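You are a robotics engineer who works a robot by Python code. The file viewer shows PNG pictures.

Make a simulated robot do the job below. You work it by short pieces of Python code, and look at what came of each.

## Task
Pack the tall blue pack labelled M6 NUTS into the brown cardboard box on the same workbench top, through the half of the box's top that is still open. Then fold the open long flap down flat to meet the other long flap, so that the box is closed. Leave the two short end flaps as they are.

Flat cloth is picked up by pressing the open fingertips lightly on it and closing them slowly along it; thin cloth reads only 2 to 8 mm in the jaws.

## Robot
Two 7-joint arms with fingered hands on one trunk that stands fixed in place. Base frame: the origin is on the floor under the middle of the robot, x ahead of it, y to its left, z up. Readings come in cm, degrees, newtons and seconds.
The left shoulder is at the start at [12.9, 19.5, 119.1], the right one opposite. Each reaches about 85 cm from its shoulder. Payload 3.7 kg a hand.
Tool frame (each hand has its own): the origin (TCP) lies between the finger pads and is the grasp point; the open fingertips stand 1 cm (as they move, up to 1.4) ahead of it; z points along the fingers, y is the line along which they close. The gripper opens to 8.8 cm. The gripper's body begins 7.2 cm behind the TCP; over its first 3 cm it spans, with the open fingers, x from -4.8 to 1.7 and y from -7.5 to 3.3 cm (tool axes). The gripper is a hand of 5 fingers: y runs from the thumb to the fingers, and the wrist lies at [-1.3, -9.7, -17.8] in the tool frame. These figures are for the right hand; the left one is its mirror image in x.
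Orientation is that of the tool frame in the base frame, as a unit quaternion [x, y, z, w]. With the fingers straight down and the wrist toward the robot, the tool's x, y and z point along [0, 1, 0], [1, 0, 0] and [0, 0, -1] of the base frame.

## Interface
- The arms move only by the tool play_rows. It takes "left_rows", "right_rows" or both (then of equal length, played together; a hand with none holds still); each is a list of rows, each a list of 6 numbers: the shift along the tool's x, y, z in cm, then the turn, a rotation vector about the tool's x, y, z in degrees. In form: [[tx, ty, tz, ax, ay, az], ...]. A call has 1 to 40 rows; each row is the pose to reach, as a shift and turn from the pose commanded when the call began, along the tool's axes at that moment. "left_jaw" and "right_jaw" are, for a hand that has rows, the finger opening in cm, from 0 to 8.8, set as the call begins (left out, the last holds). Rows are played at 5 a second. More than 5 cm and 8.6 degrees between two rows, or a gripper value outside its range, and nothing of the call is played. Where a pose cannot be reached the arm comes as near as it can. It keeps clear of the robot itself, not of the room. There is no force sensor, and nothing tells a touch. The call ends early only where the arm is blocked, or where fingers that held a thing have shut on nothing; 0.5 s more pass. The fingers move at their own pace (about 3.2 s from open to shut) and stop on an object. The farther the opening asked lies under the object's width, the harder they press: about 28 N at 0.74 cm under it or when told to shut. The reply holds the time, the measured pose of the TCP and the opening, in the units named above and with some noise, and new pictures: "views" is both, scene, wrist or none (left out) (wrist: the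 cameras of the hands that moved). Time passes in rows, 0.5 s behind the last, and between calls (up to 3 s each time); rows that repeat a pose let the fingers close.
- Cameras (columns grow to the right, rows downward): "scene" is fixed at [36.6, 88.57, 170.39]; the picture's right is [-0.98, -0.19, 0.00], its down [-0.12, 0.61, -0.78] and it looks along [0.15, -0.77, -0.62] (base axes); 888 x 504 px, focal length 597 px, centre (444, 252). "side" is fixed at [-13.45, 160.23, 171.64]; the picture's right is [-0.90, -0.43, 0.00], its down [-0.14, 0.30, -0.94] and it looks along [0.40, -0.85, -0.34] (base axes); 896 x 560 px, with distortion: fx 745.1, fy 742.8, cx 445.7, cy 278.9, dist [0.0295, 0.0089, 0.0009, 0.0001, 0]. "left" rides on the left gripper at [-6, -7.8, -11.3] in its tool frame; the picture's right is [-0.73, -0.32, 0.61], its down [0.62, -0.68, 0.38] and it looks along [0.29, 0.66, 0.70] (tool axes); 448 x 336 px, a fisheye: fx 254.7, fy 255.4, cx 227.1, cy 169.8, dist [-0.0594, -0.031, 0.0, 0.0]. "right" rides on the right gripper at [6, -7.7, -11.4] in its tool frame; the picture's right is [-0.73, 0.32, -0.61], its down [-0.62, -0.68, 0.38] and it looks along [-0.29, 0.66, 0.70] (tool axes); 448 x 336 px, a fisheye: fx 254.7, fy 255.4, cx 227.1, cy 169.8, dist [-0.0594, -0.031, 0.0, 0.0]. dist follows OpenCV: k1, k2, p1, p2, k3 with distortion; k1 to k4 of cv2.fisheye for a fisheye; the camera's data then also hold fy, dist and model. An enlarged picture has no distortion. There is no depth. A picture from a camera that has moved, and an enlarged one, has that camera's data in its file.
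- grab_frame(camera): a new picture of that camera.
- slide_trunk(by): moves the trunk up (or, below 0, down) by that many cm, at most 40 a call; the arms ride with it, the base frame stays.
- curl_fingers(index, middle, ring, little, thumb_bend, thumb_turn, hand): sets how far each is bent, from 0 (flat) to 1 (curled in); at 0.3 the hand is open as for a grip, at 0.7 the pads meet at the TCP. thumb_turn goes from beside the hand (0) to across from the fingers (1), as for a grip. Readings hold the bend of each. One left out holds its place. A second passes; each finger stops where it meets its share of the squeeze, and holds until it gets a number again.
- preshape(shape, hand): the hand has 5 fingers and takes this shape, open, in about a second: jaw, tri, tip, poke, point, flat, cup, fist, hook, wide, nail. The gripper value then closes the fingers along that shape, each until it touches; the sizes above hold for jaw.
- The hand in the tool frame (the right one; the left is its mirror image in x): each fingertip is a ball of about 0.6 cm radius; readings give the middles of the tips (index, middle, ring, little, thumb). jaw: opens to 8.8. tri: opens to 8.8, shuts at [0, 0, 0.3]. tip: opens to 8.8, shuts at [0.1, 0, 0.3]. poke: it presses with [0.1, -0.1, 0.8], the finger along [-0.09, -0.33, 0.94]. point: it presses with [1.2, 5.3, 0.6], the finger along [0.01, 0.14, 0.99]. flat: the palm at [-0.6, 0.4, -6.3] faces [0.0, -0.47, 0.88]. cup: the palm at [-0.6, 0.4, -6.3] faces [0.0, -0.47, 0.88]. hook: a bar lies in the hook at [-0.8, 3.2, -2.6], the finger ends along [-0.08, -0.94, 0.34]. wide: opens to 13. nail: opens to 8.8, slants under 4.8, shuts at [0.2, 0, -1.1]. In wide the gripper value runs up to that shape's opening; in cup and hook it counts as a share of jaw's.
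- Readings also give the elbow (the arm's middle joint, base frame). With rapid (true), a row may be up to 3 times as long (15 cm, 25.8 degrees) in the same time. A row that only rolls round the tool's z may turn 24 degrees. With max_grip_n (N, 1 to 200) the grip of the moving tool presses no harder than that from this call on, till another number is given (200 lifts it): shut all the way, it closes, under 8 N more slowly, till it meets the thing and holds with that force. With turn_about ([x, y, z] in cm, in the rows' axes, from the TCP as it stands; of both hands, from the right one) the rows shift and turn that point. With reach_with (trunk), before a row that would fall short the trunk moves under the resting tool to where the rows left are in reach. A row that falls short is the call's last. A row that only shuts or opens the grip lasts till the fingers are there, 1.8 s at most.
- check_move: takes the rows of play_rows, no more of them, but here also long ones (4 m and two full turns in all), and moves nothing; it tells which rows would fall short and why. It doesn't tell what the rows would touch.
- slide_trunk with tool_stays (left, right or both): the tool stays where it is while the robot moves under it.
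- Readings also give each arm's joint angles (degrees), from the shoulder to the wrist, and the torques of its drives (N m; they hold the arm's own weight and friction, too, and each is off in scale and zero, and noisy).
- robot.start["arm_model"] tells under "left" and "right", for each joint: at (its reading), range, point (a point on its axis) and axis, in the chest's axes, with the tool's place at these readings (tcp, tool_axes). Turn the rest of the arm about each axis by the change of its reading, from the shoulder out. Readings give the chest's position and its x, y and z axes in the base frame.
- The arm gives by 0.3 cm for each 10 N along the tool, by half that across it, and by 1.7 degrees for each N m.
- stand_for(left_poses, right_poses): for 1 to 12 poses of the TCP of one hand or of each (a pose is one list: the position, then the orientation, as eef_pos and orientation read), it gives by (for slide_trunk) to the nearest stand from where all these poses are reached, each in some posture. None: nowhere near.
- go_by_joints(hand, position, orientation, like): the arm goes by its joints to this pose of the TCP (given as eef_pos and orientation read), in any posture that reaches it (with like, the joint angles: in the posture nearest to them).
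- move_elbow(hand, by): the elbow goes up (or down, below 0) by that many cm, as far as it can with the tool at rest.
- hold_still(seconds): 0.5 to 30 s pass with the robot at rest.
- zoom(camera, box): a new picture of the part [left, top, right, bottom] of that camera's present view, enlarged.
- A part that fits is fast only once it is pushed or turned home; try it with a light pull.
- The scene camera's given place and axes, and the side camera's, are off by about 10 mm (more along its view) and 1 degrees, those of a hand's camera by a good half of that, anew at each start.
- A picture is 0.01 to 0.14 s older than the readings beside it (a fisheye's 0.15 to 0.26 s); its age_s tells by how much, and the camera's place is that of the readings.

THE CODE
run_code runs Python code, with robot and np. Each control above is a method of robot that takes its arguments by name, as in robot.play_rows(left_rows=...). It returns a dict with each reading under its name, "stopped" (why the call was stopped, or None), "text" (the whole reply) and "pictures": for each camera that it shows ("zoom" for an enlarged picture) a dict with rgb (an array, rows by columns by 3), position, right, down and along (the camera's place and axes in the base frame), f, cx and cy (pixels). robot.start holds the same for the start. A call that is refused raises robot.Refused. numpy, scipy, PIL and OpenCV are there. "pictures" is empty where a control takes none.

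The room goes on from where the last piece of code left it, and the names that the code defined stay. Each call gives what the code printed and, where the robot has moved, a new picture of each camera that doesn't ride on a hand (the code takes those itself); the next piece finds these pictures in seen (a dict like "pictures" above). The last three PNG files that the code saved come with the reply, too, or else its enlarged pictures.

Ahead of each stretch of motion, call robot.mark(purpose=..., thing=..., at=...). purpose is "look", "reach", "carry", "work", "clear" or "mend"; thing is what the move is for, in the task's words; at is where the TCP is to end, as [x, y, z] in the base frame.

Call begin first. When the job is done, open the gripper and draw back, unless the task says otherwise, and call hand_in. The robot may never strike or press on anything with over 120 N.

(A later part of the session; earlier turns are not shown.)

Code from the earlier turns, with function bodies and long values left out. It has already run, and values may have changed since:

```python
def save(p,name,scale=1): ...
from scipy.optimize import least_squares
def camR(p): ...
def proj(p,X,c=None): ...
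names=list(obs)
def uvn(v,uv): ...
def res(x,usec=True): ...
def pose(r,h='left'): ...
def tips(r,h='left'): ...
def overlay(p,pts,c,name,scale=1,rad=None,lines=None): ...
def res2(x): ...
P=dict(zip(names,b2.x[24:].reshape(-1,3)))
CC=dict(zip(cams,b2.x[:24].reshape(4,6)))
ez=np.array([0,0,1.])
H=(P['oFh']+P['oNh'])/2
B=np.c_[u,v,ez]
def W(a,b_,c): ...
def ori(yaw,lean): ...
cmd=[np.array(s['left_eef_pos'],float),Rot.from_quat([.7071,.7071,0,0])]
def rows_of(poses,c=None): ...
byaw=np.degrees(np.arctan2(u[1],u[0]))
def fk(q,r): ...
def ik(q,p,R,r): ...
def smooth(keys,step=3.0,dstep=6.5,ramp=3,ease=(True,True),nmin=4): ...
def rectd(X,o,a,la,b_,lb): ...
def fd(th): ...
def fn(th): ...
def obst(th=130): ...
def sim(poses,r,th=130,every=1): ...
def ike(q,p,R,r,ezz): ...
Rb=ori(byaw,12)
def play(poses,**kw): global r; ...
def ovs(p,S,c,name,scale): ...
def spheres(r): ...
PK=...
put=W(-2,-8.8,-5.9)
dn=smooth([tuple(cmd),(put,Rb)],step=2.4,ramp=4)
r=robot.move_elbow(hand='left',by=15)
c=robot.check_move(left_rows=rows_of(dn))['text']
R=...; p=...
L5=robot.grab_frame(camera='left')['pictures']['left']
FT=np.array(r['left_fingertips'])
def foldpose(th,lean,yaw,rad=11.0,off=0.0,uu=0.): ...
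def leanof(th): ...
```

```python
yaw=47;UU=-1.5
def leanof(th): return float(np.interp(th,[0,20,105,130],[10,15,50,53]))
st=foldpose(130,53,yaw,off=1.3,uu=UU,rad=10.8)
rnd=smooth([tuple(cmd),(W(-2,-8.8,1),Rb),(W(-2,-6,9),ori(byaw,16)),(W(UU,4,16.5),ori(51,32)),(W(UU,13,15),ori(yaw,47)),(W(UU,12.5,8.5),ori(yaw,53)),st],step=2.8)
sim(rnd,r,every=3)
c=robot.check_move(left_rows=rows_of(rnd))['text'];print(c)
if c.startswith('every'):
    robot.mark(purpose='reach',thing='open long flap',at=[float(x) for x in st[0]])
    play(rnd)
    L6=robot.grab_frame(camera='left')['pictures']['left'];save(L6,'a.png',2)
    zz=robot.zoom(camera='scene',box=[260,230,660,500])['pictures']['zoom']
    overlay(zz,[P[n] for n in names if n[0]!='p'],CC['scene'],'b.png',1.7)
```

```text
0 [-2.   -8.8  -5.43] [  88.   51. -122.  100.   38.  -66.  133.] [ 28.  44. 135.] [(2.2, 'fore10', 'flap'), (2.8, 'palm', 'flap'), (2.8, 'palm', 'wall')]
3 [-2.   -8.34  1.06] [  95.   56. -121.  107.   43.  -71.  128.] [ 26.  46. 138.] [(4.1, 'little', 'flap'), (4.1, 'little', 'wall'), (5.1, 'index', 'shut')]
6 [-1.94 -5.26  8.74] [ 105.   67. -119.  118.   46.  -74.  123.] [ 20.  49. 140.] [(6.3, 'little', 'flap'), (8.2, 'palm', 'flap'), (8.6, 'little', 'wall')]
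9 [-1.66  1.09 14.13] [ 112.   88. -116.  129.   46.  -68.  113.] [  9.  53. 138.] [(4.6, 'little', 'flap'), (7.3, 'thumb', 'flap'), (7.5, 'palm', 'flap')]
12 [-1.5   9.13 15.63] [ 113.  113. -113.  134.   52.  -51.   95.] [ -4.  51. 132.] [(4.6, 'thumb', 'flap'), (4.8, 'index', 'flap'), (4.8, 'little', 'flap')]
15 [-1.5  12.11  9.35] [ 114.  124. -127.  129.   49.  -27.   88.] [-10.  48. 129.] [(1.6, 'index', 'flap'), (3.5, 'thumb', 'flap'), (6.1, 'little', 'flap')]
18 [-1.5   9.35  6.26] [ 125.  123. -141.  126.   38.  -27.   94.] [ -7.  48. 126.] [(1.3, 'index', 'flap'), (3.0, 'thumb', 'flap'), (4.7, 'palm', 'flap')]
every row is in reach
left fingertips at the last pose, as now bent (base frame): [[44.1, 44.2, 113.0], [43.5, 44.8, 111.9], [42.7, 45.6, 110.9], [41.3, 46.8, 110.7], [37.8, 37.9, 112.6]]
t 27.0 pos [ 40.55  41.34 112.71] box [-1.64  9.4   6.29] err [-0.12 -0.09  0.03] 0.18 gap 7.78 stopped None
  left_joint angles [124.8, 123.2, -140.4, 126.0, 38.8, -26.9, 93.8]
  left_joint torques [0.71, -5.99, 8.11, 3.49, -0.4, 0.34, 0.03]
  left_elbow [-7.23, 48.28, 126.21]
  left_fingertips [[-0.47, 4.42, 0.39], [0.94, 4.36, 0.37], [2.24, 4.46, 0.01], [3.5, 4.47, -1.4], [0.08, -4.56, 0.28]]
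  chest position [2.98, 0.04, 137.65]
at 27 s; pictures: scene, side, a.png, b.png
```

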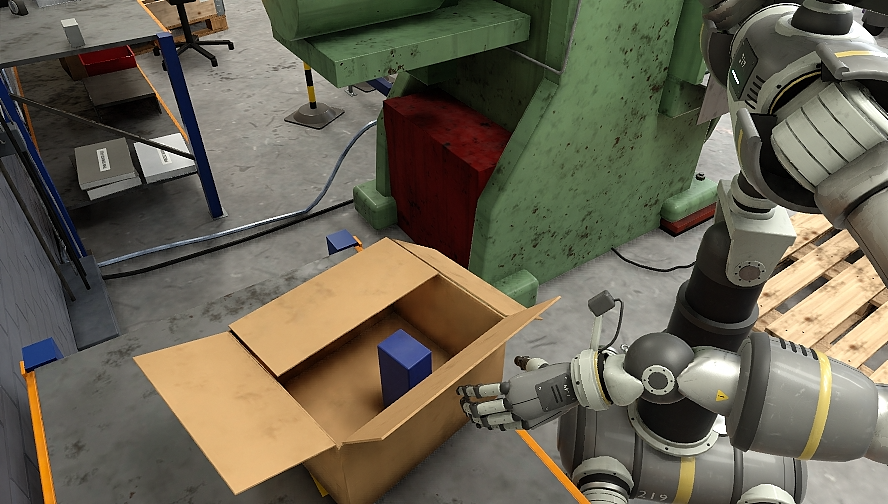

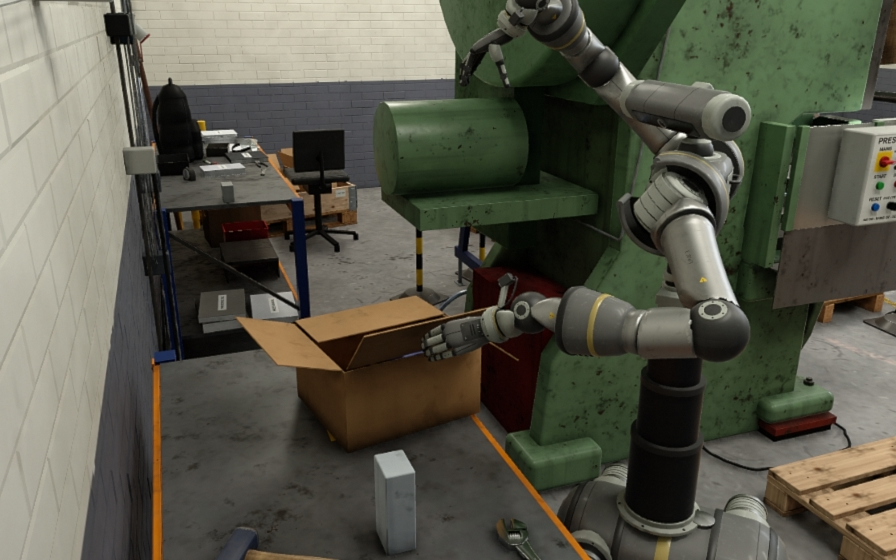

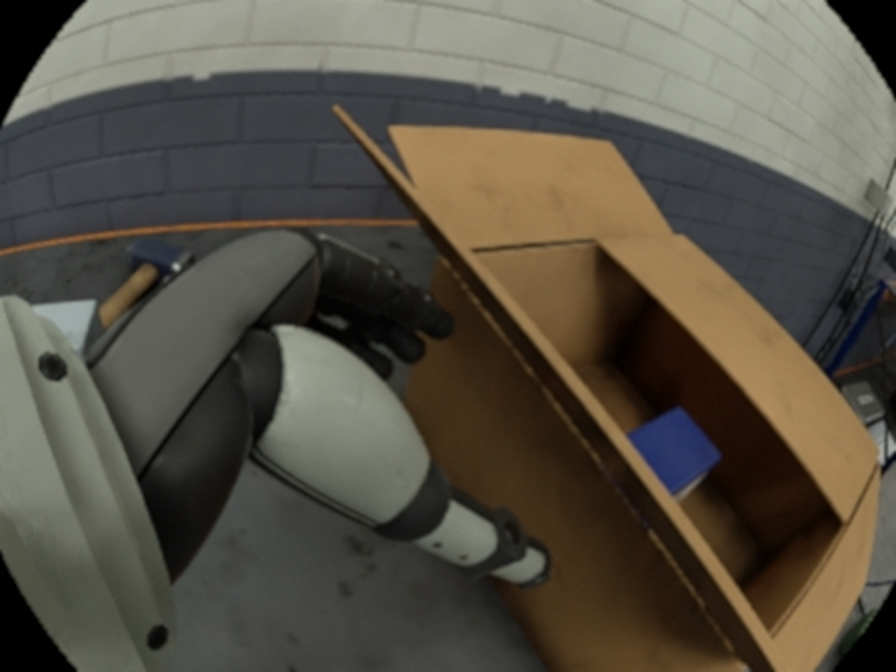

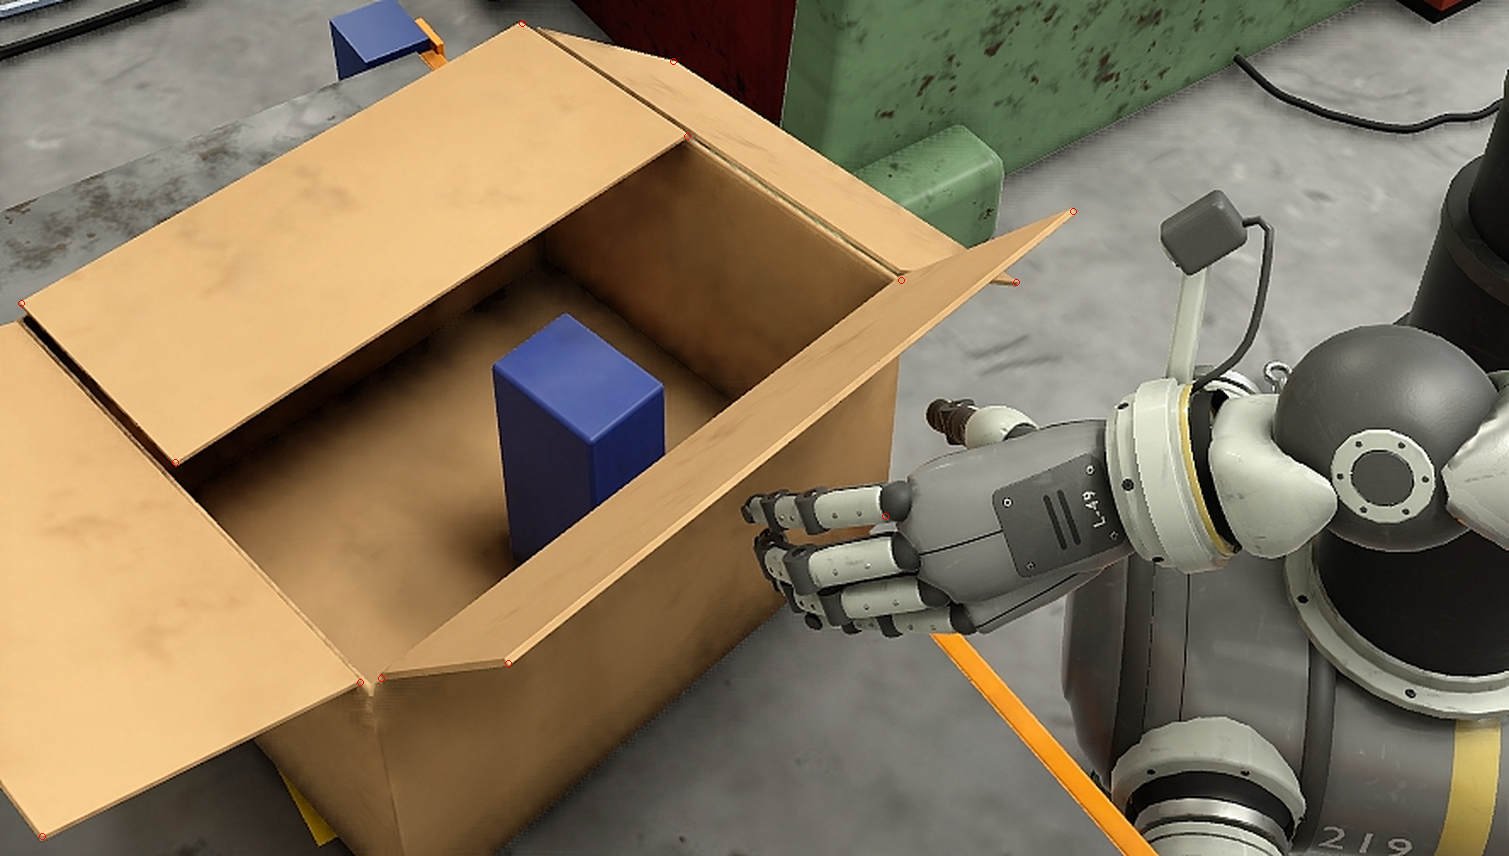

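```python
def radof(th): return float(np.interp(th,[0,90,130],[10.2,10.5,10.8]))
def fp(t,off=0.): return foldpose(t,leanof(t),yaw,rad=radof(t),off=off,uu=UU)
f1=[fp(130,.9),fp(130,.1)]+[fp(t) for t in(125,119,112,105,98,92,88,86.5)]
f2=[fp(t) for t in(84,79,72,64,56,48,40,32,24,17,11,6.5,3.5,2)]
c=robot.check_move(left_rows=rows_of(f1+f2))['text'];print(c)
if c.startswith('every'):
    robot.mark(purpose='work',thing='open long flap',at=[float(x) for x in fp(0)[0]])
    play(f1)
    zz=robot.zoom(camera='scene',box=[260,230,660,500])['pictures']['zoom']
    def flaplines(t): return [(W(-15.3,0,0),W(-15.3,0,0)+13.5*fd(t)),(W(15.3,0,0),W(15.3,0,0)+13.5*fd(t))]
    overlay(zz,[P[n] for n in names if n[0]!='p'],CC['scene'],'b.png',1.7,lines=flaplines(86.5))
```

```text
every row is in reach
left fingertips at the last pose, as now bent (base frame): [[60.1, 33.2, 108.0], [59.1, 34.1, 107.8], [58.2, 35.1, 107.8], [57.0, 36.1, 108.9], [53.7, 27.0, 107.9]]
t 29.5 pos [ 47.22  36.9  117.07] box [-1.52  1.39 10.65] err [ 0.   -0.02  0.05] 0.2 gap 7.76 stopped None
  left_joint angles [121.6, 97.2, -136.0, 128.3, 31.6, -44.7, 118.7]
  left_joint torques [5.51, -5.83, 9.28, 1.71, -0.5, 0.23, -0.04]
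  left_elbow [4.54, 52.58, 134.65]
  left_fingertips [[-0.47, 4.42, 0.39], [0.94, 4.36, 0.37], [2.24, 4.46, 0.01], [3.5, 4.47, -1.4], [0.08, -4.56, 0.28]]
  chest position [2.91, -0.06, 137.65]
at 29 s; pictures: scene, side, b.png
```

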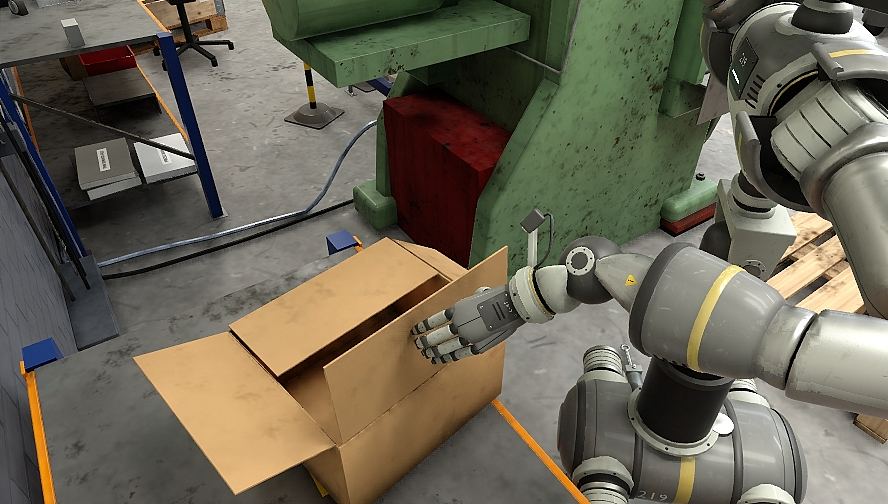

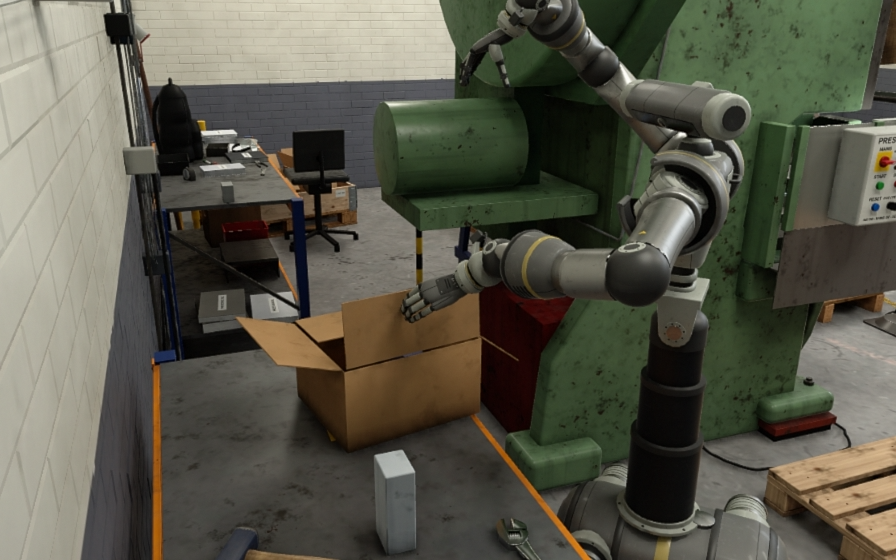

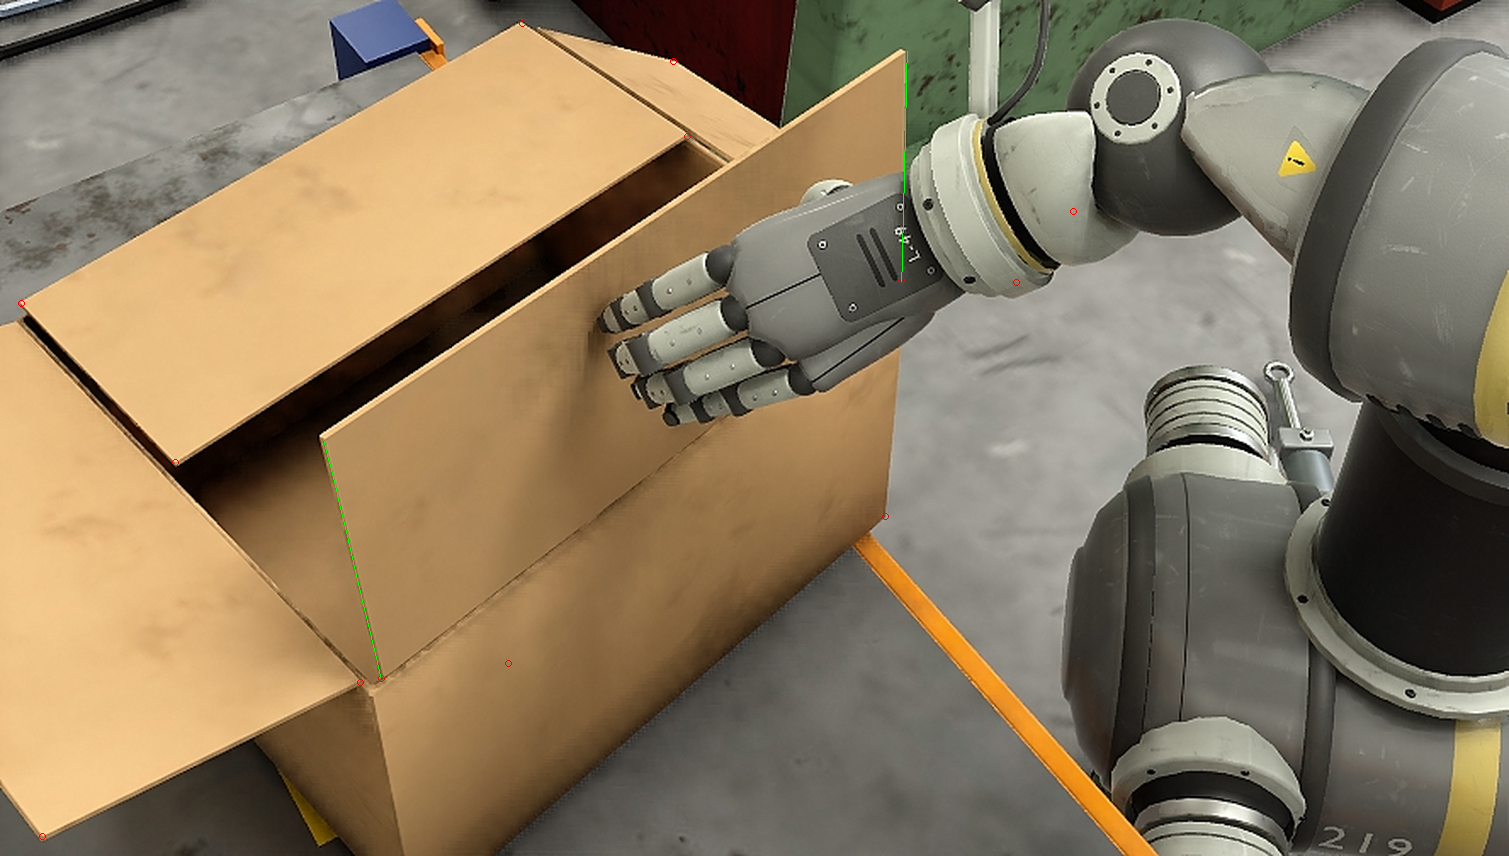

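```python
f2=[fp(t) for t in(84,79,72,64,56,48,40,32,24,17,11,6.5,3,0.8,-0.3)]
robot.mark(purpose='work',thing='open long flap',at=[float(x) for x in f2[-1][0]])
play(f2)
zz=robot.zoom(camera='scene',box=[200,200,560,470])['pictures']['zoom']
overlay(zz,[P[n] for n in names if n[0] not in 'po'],CC['scene'],'a.png',1.7,lines=flaplines(0))
zd=robot.zoom(camera='side',box=[280,270,500,400])['pictures']['zoom']
overlay(zd,[P[n] for n in names if n[0] not in 'po'],CC['side'],'b.png',1.7)
L7=robot.grab_frame(camera='left')['pictures']['left'];save(L7,'c.png',2)
```

```text
t 33.0 pos [ 56.84  30.36 107.95] box [ -1.45 -10.24   1.53] err [0.06 0.02 0.25] 0.17 gap 7.73 stopped None
  left_joint angles [97.5, 53.7, -122.2, 103.3, 46.0, -65.2, 118.0]
  left_joint torques [13.07, -1.54, 7.88, -0.34, -0.24, -0.1, -0.01]
  left_elbow [26.83, 44.95, 138.91]
  left_fingertips [[-0.47, 4.42, 0.39], [0.94, 4.36, 0.37], [2.24, 4.46, 0.01], [3.5, 4.47, -1.4], [0.08, -4.56, 0.28]]
  chest position [2.8, -0.08, 137.59]
at 33 s; pictures: scene, side, a.png, b.png, c.png
```

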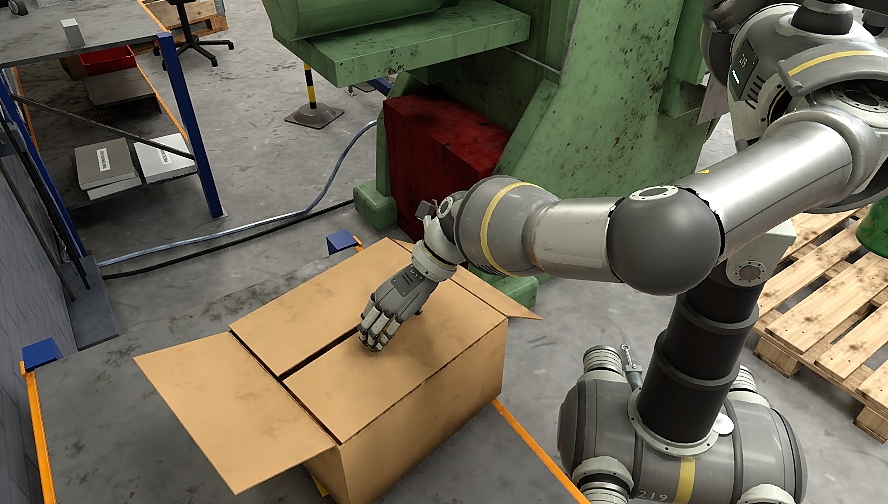

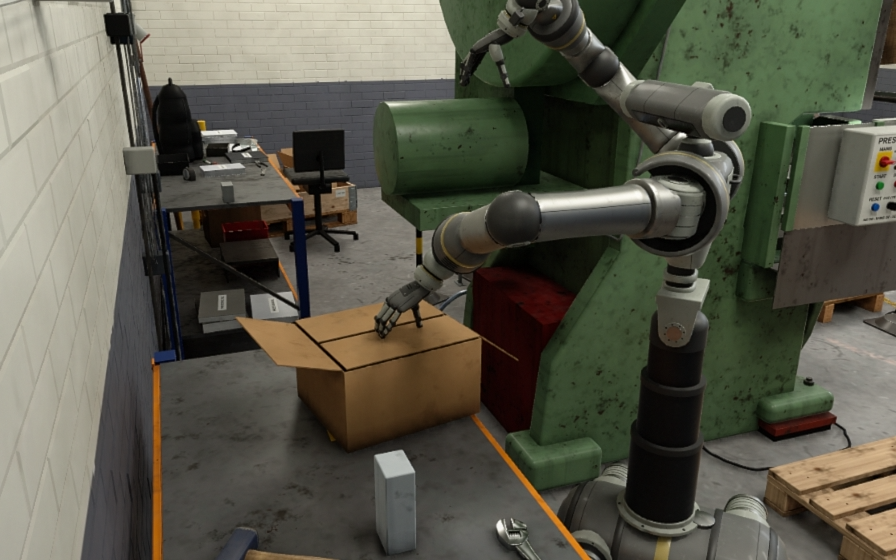

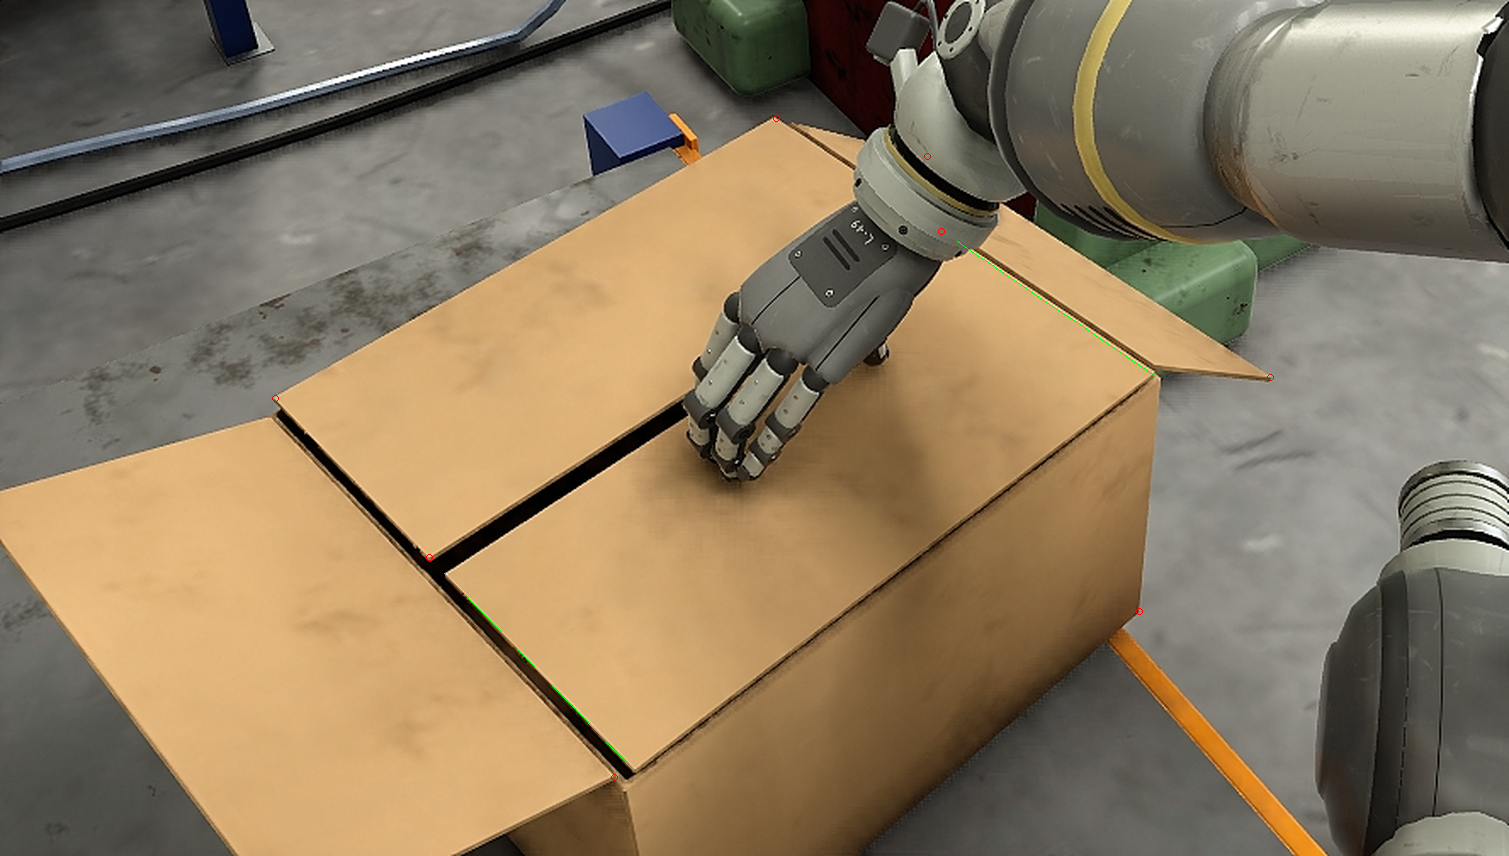

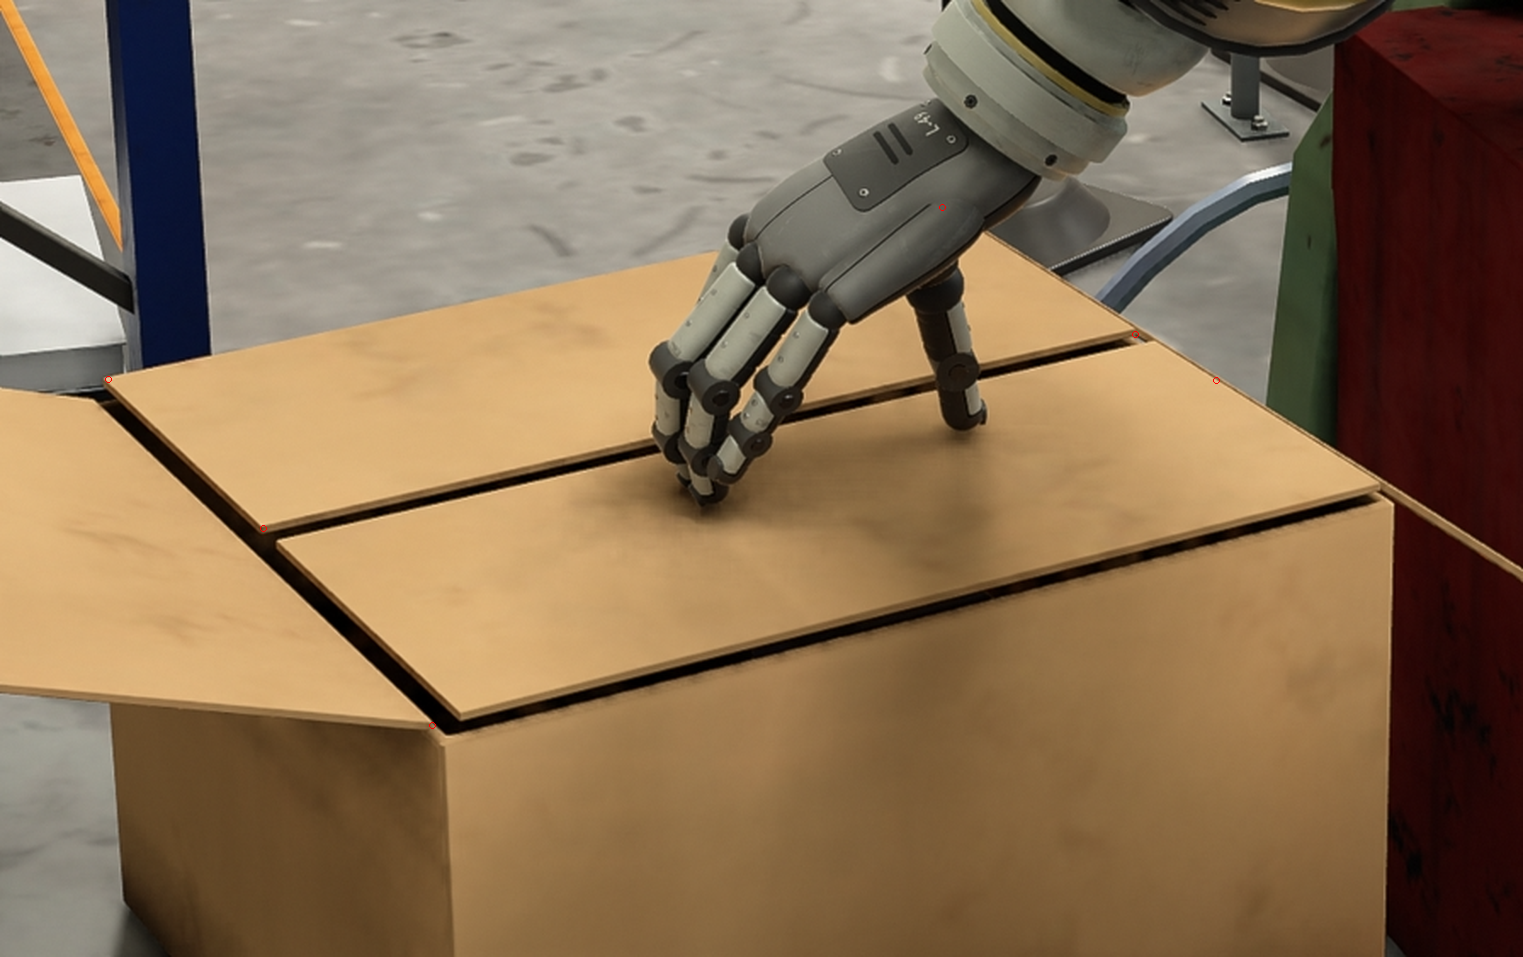

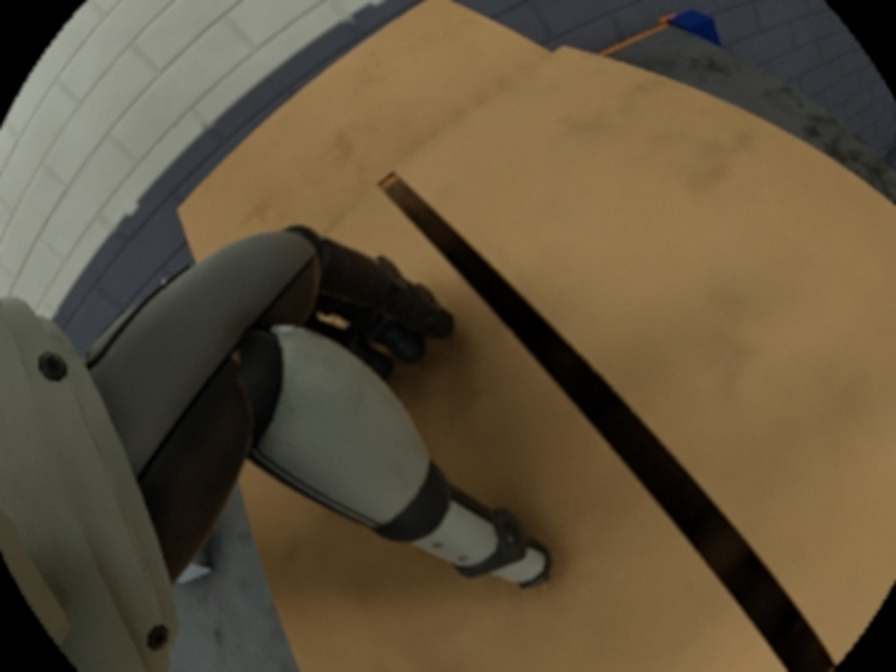

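```python
def tri(ob):
    f=lambda X:np.concatenate([(proj(p,X,CC[c])-((np.array(uv)+.5)/sc-.5))*np.linalg.norm(X-p['position'])/p['f'] for p,c,sc,uv in ob])
    o=least_squares(f,W(0,-13,0));return (o.x-H)@B,round(float(np.abs(o.fun).max()),2)
print('mine tip',tri([(zz,'scene',1.7,(445,573)),(zd,'side',1.7,(277,541)),(L7,'left',2,(378,183))]))
print('other tip',tri([(zz,'scene',1.7,(429,557)),(zd,'side',1.7,(263,528)),(L7,'left',2,(393,172))]))
print('mine hinge',tri([(zz,'scene',1.7,(635,768)),(zd,'side',1.7,(460,714))]))
print((tips(r)-H)@B)
```

```text
mine tip (array([ 15.38, -13.33,   0.18]), 0.03)
other tip (array([ 15.39, -14.45,   0.17]), 0.12)
mine hinge (array([15.24, -0.12,  0.05]), 0.03)
[[  2.84 -11.43   1.23]
 [  2.99 -10.04   1.01]
 [  3.29  -8.73   1.14]
 [  3.52  -7.26   2.31]
 [ -5.96  -9.53   1.23]]
at 33 s; pictures: none, as the robot has not moved
```

```python
p0,R0c=cmd
end=W(-3,3,19)
bk=smooth([(p0,R0c),(p0+9*ez,R0c),(end,ori(40,15))],step=2.8)
c=robot.check_move(left_rows=rows_of(bk))['text'];print(c)
if c.startswith('every'):
    robot.mark(purpose='clear',thing='open long flap',at=[float(x) for x in end])
    play(bk,left_jaw=8.8)
    zz2=robot.zoom(camera='scene',box=[200,200,560,470])['pictures']['zoom']
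    overlay(zz2,[P[n] for n in names if n[0] not in 'po']+[W(15.38,-13.33,.18)],CC['scene'],'a.png',1.7)
    zd2=robot.zoom(camera='side',box=[280,270,500,400])['pictures']['zoom']
    overlay(zd2,[P[n] for n in names if n[0] not in 'po']+[W(15.38,-13.33,.18)],CC['side'],'b.png',1.7)
```

```text
every row is in reach
left fingertips at the last pose, as now bent (base frame): [[48.8, 39.0, 125.4], [47.9, 40.0, 125.0], [47.1, 41.2, 124.9], [46.0, 42.3, 125.9], [41.7, 33.6, 125.2]]
t 35.7 pos [ 45.05  36.55 125.55] box [-3.04  2.98 19.13] err [-0.   -0.04  0.13] 0.28 gap 8.13 stopped None
  left_joint angles [120.1, 87.8, -111.4, 128.9, 61.4, -77.9, 88.2]
  left_joint torques [6.84, -5.52, 8.94, -0.54, -0.54, 0.11, 0.0]
  left_elbow [9.15, 52.77, 138.92]
  left_fingertips [[-0.56, 4.87, 0.25], [0.88, 4.99, 0.31], [2.31, 5.07, 0.04], [3.63, 4.62, -1.49], [-0.01, -4.99, 0.12]]
  chest position [2.86, -0.01, 137.74]
at 38 s; pictures: scene, side, a.png, b.png
```

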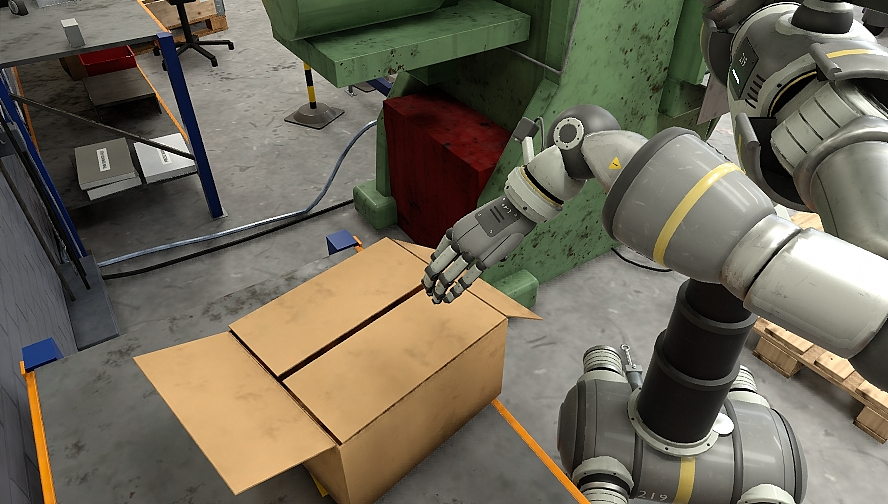

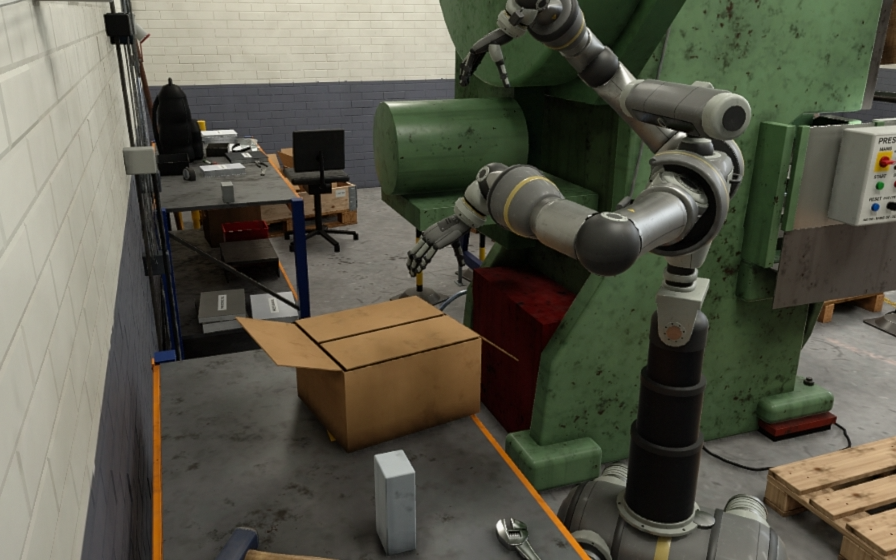

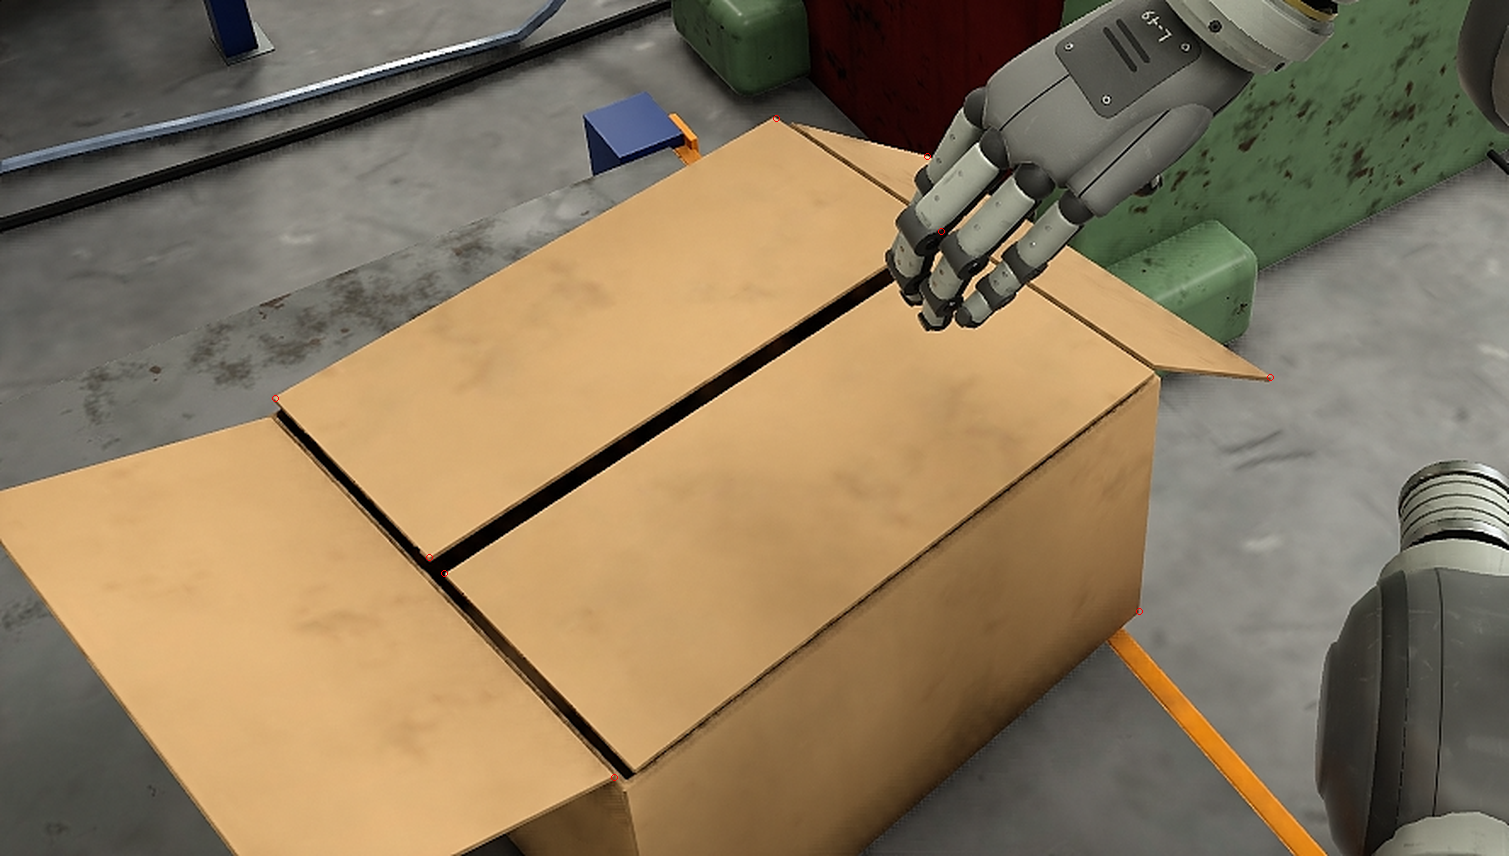

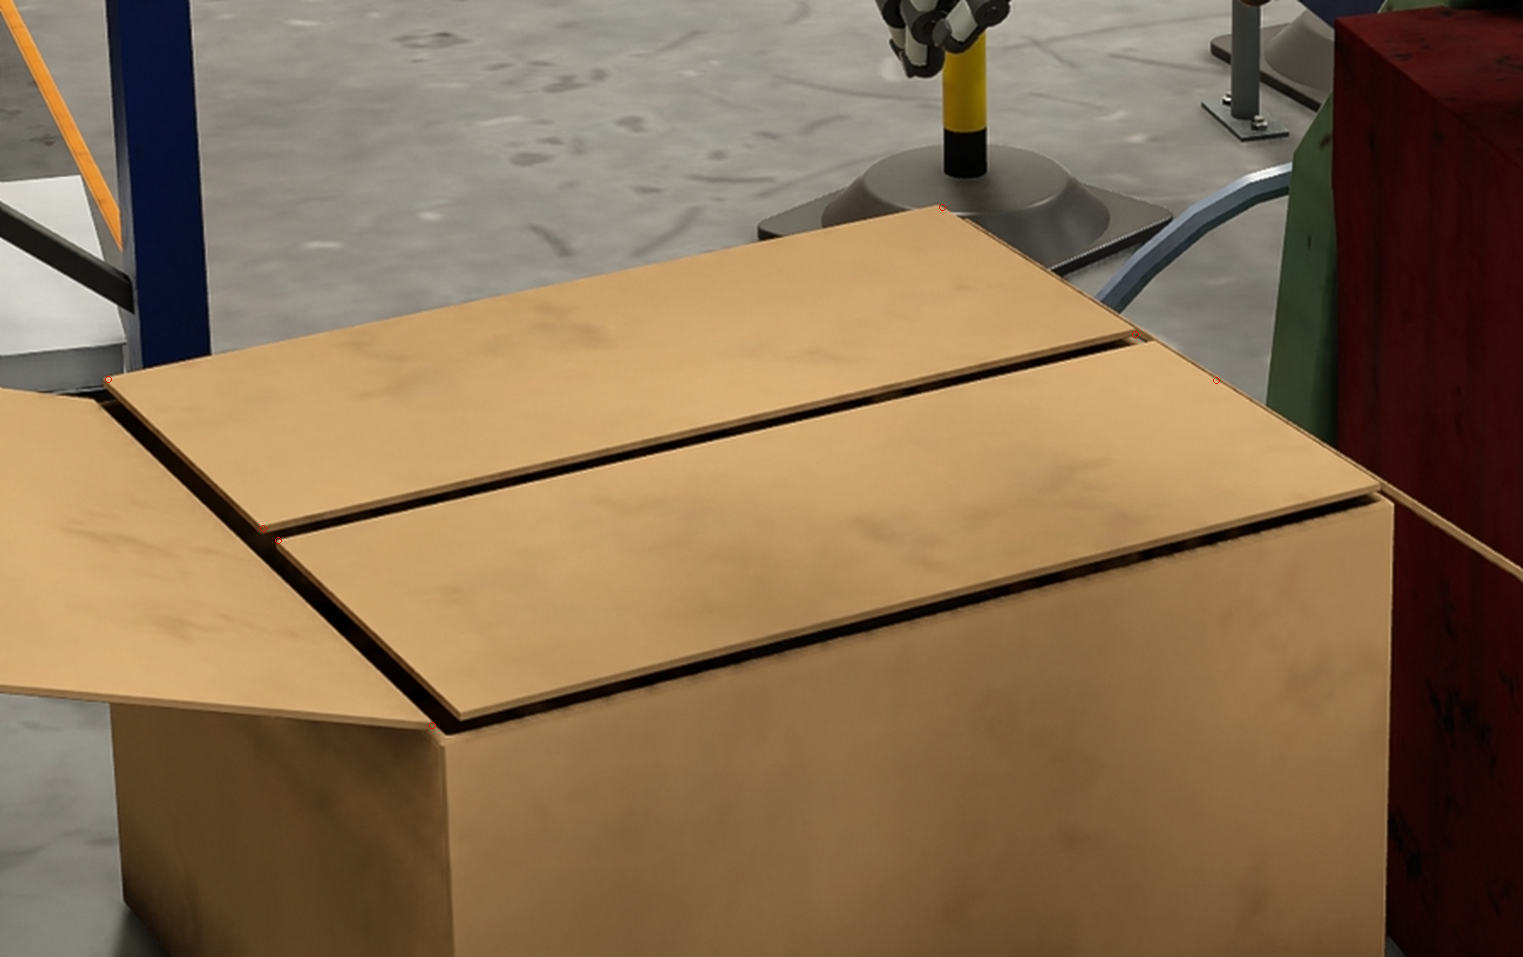

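Request:
hand_in()

```text
Handed in.
```

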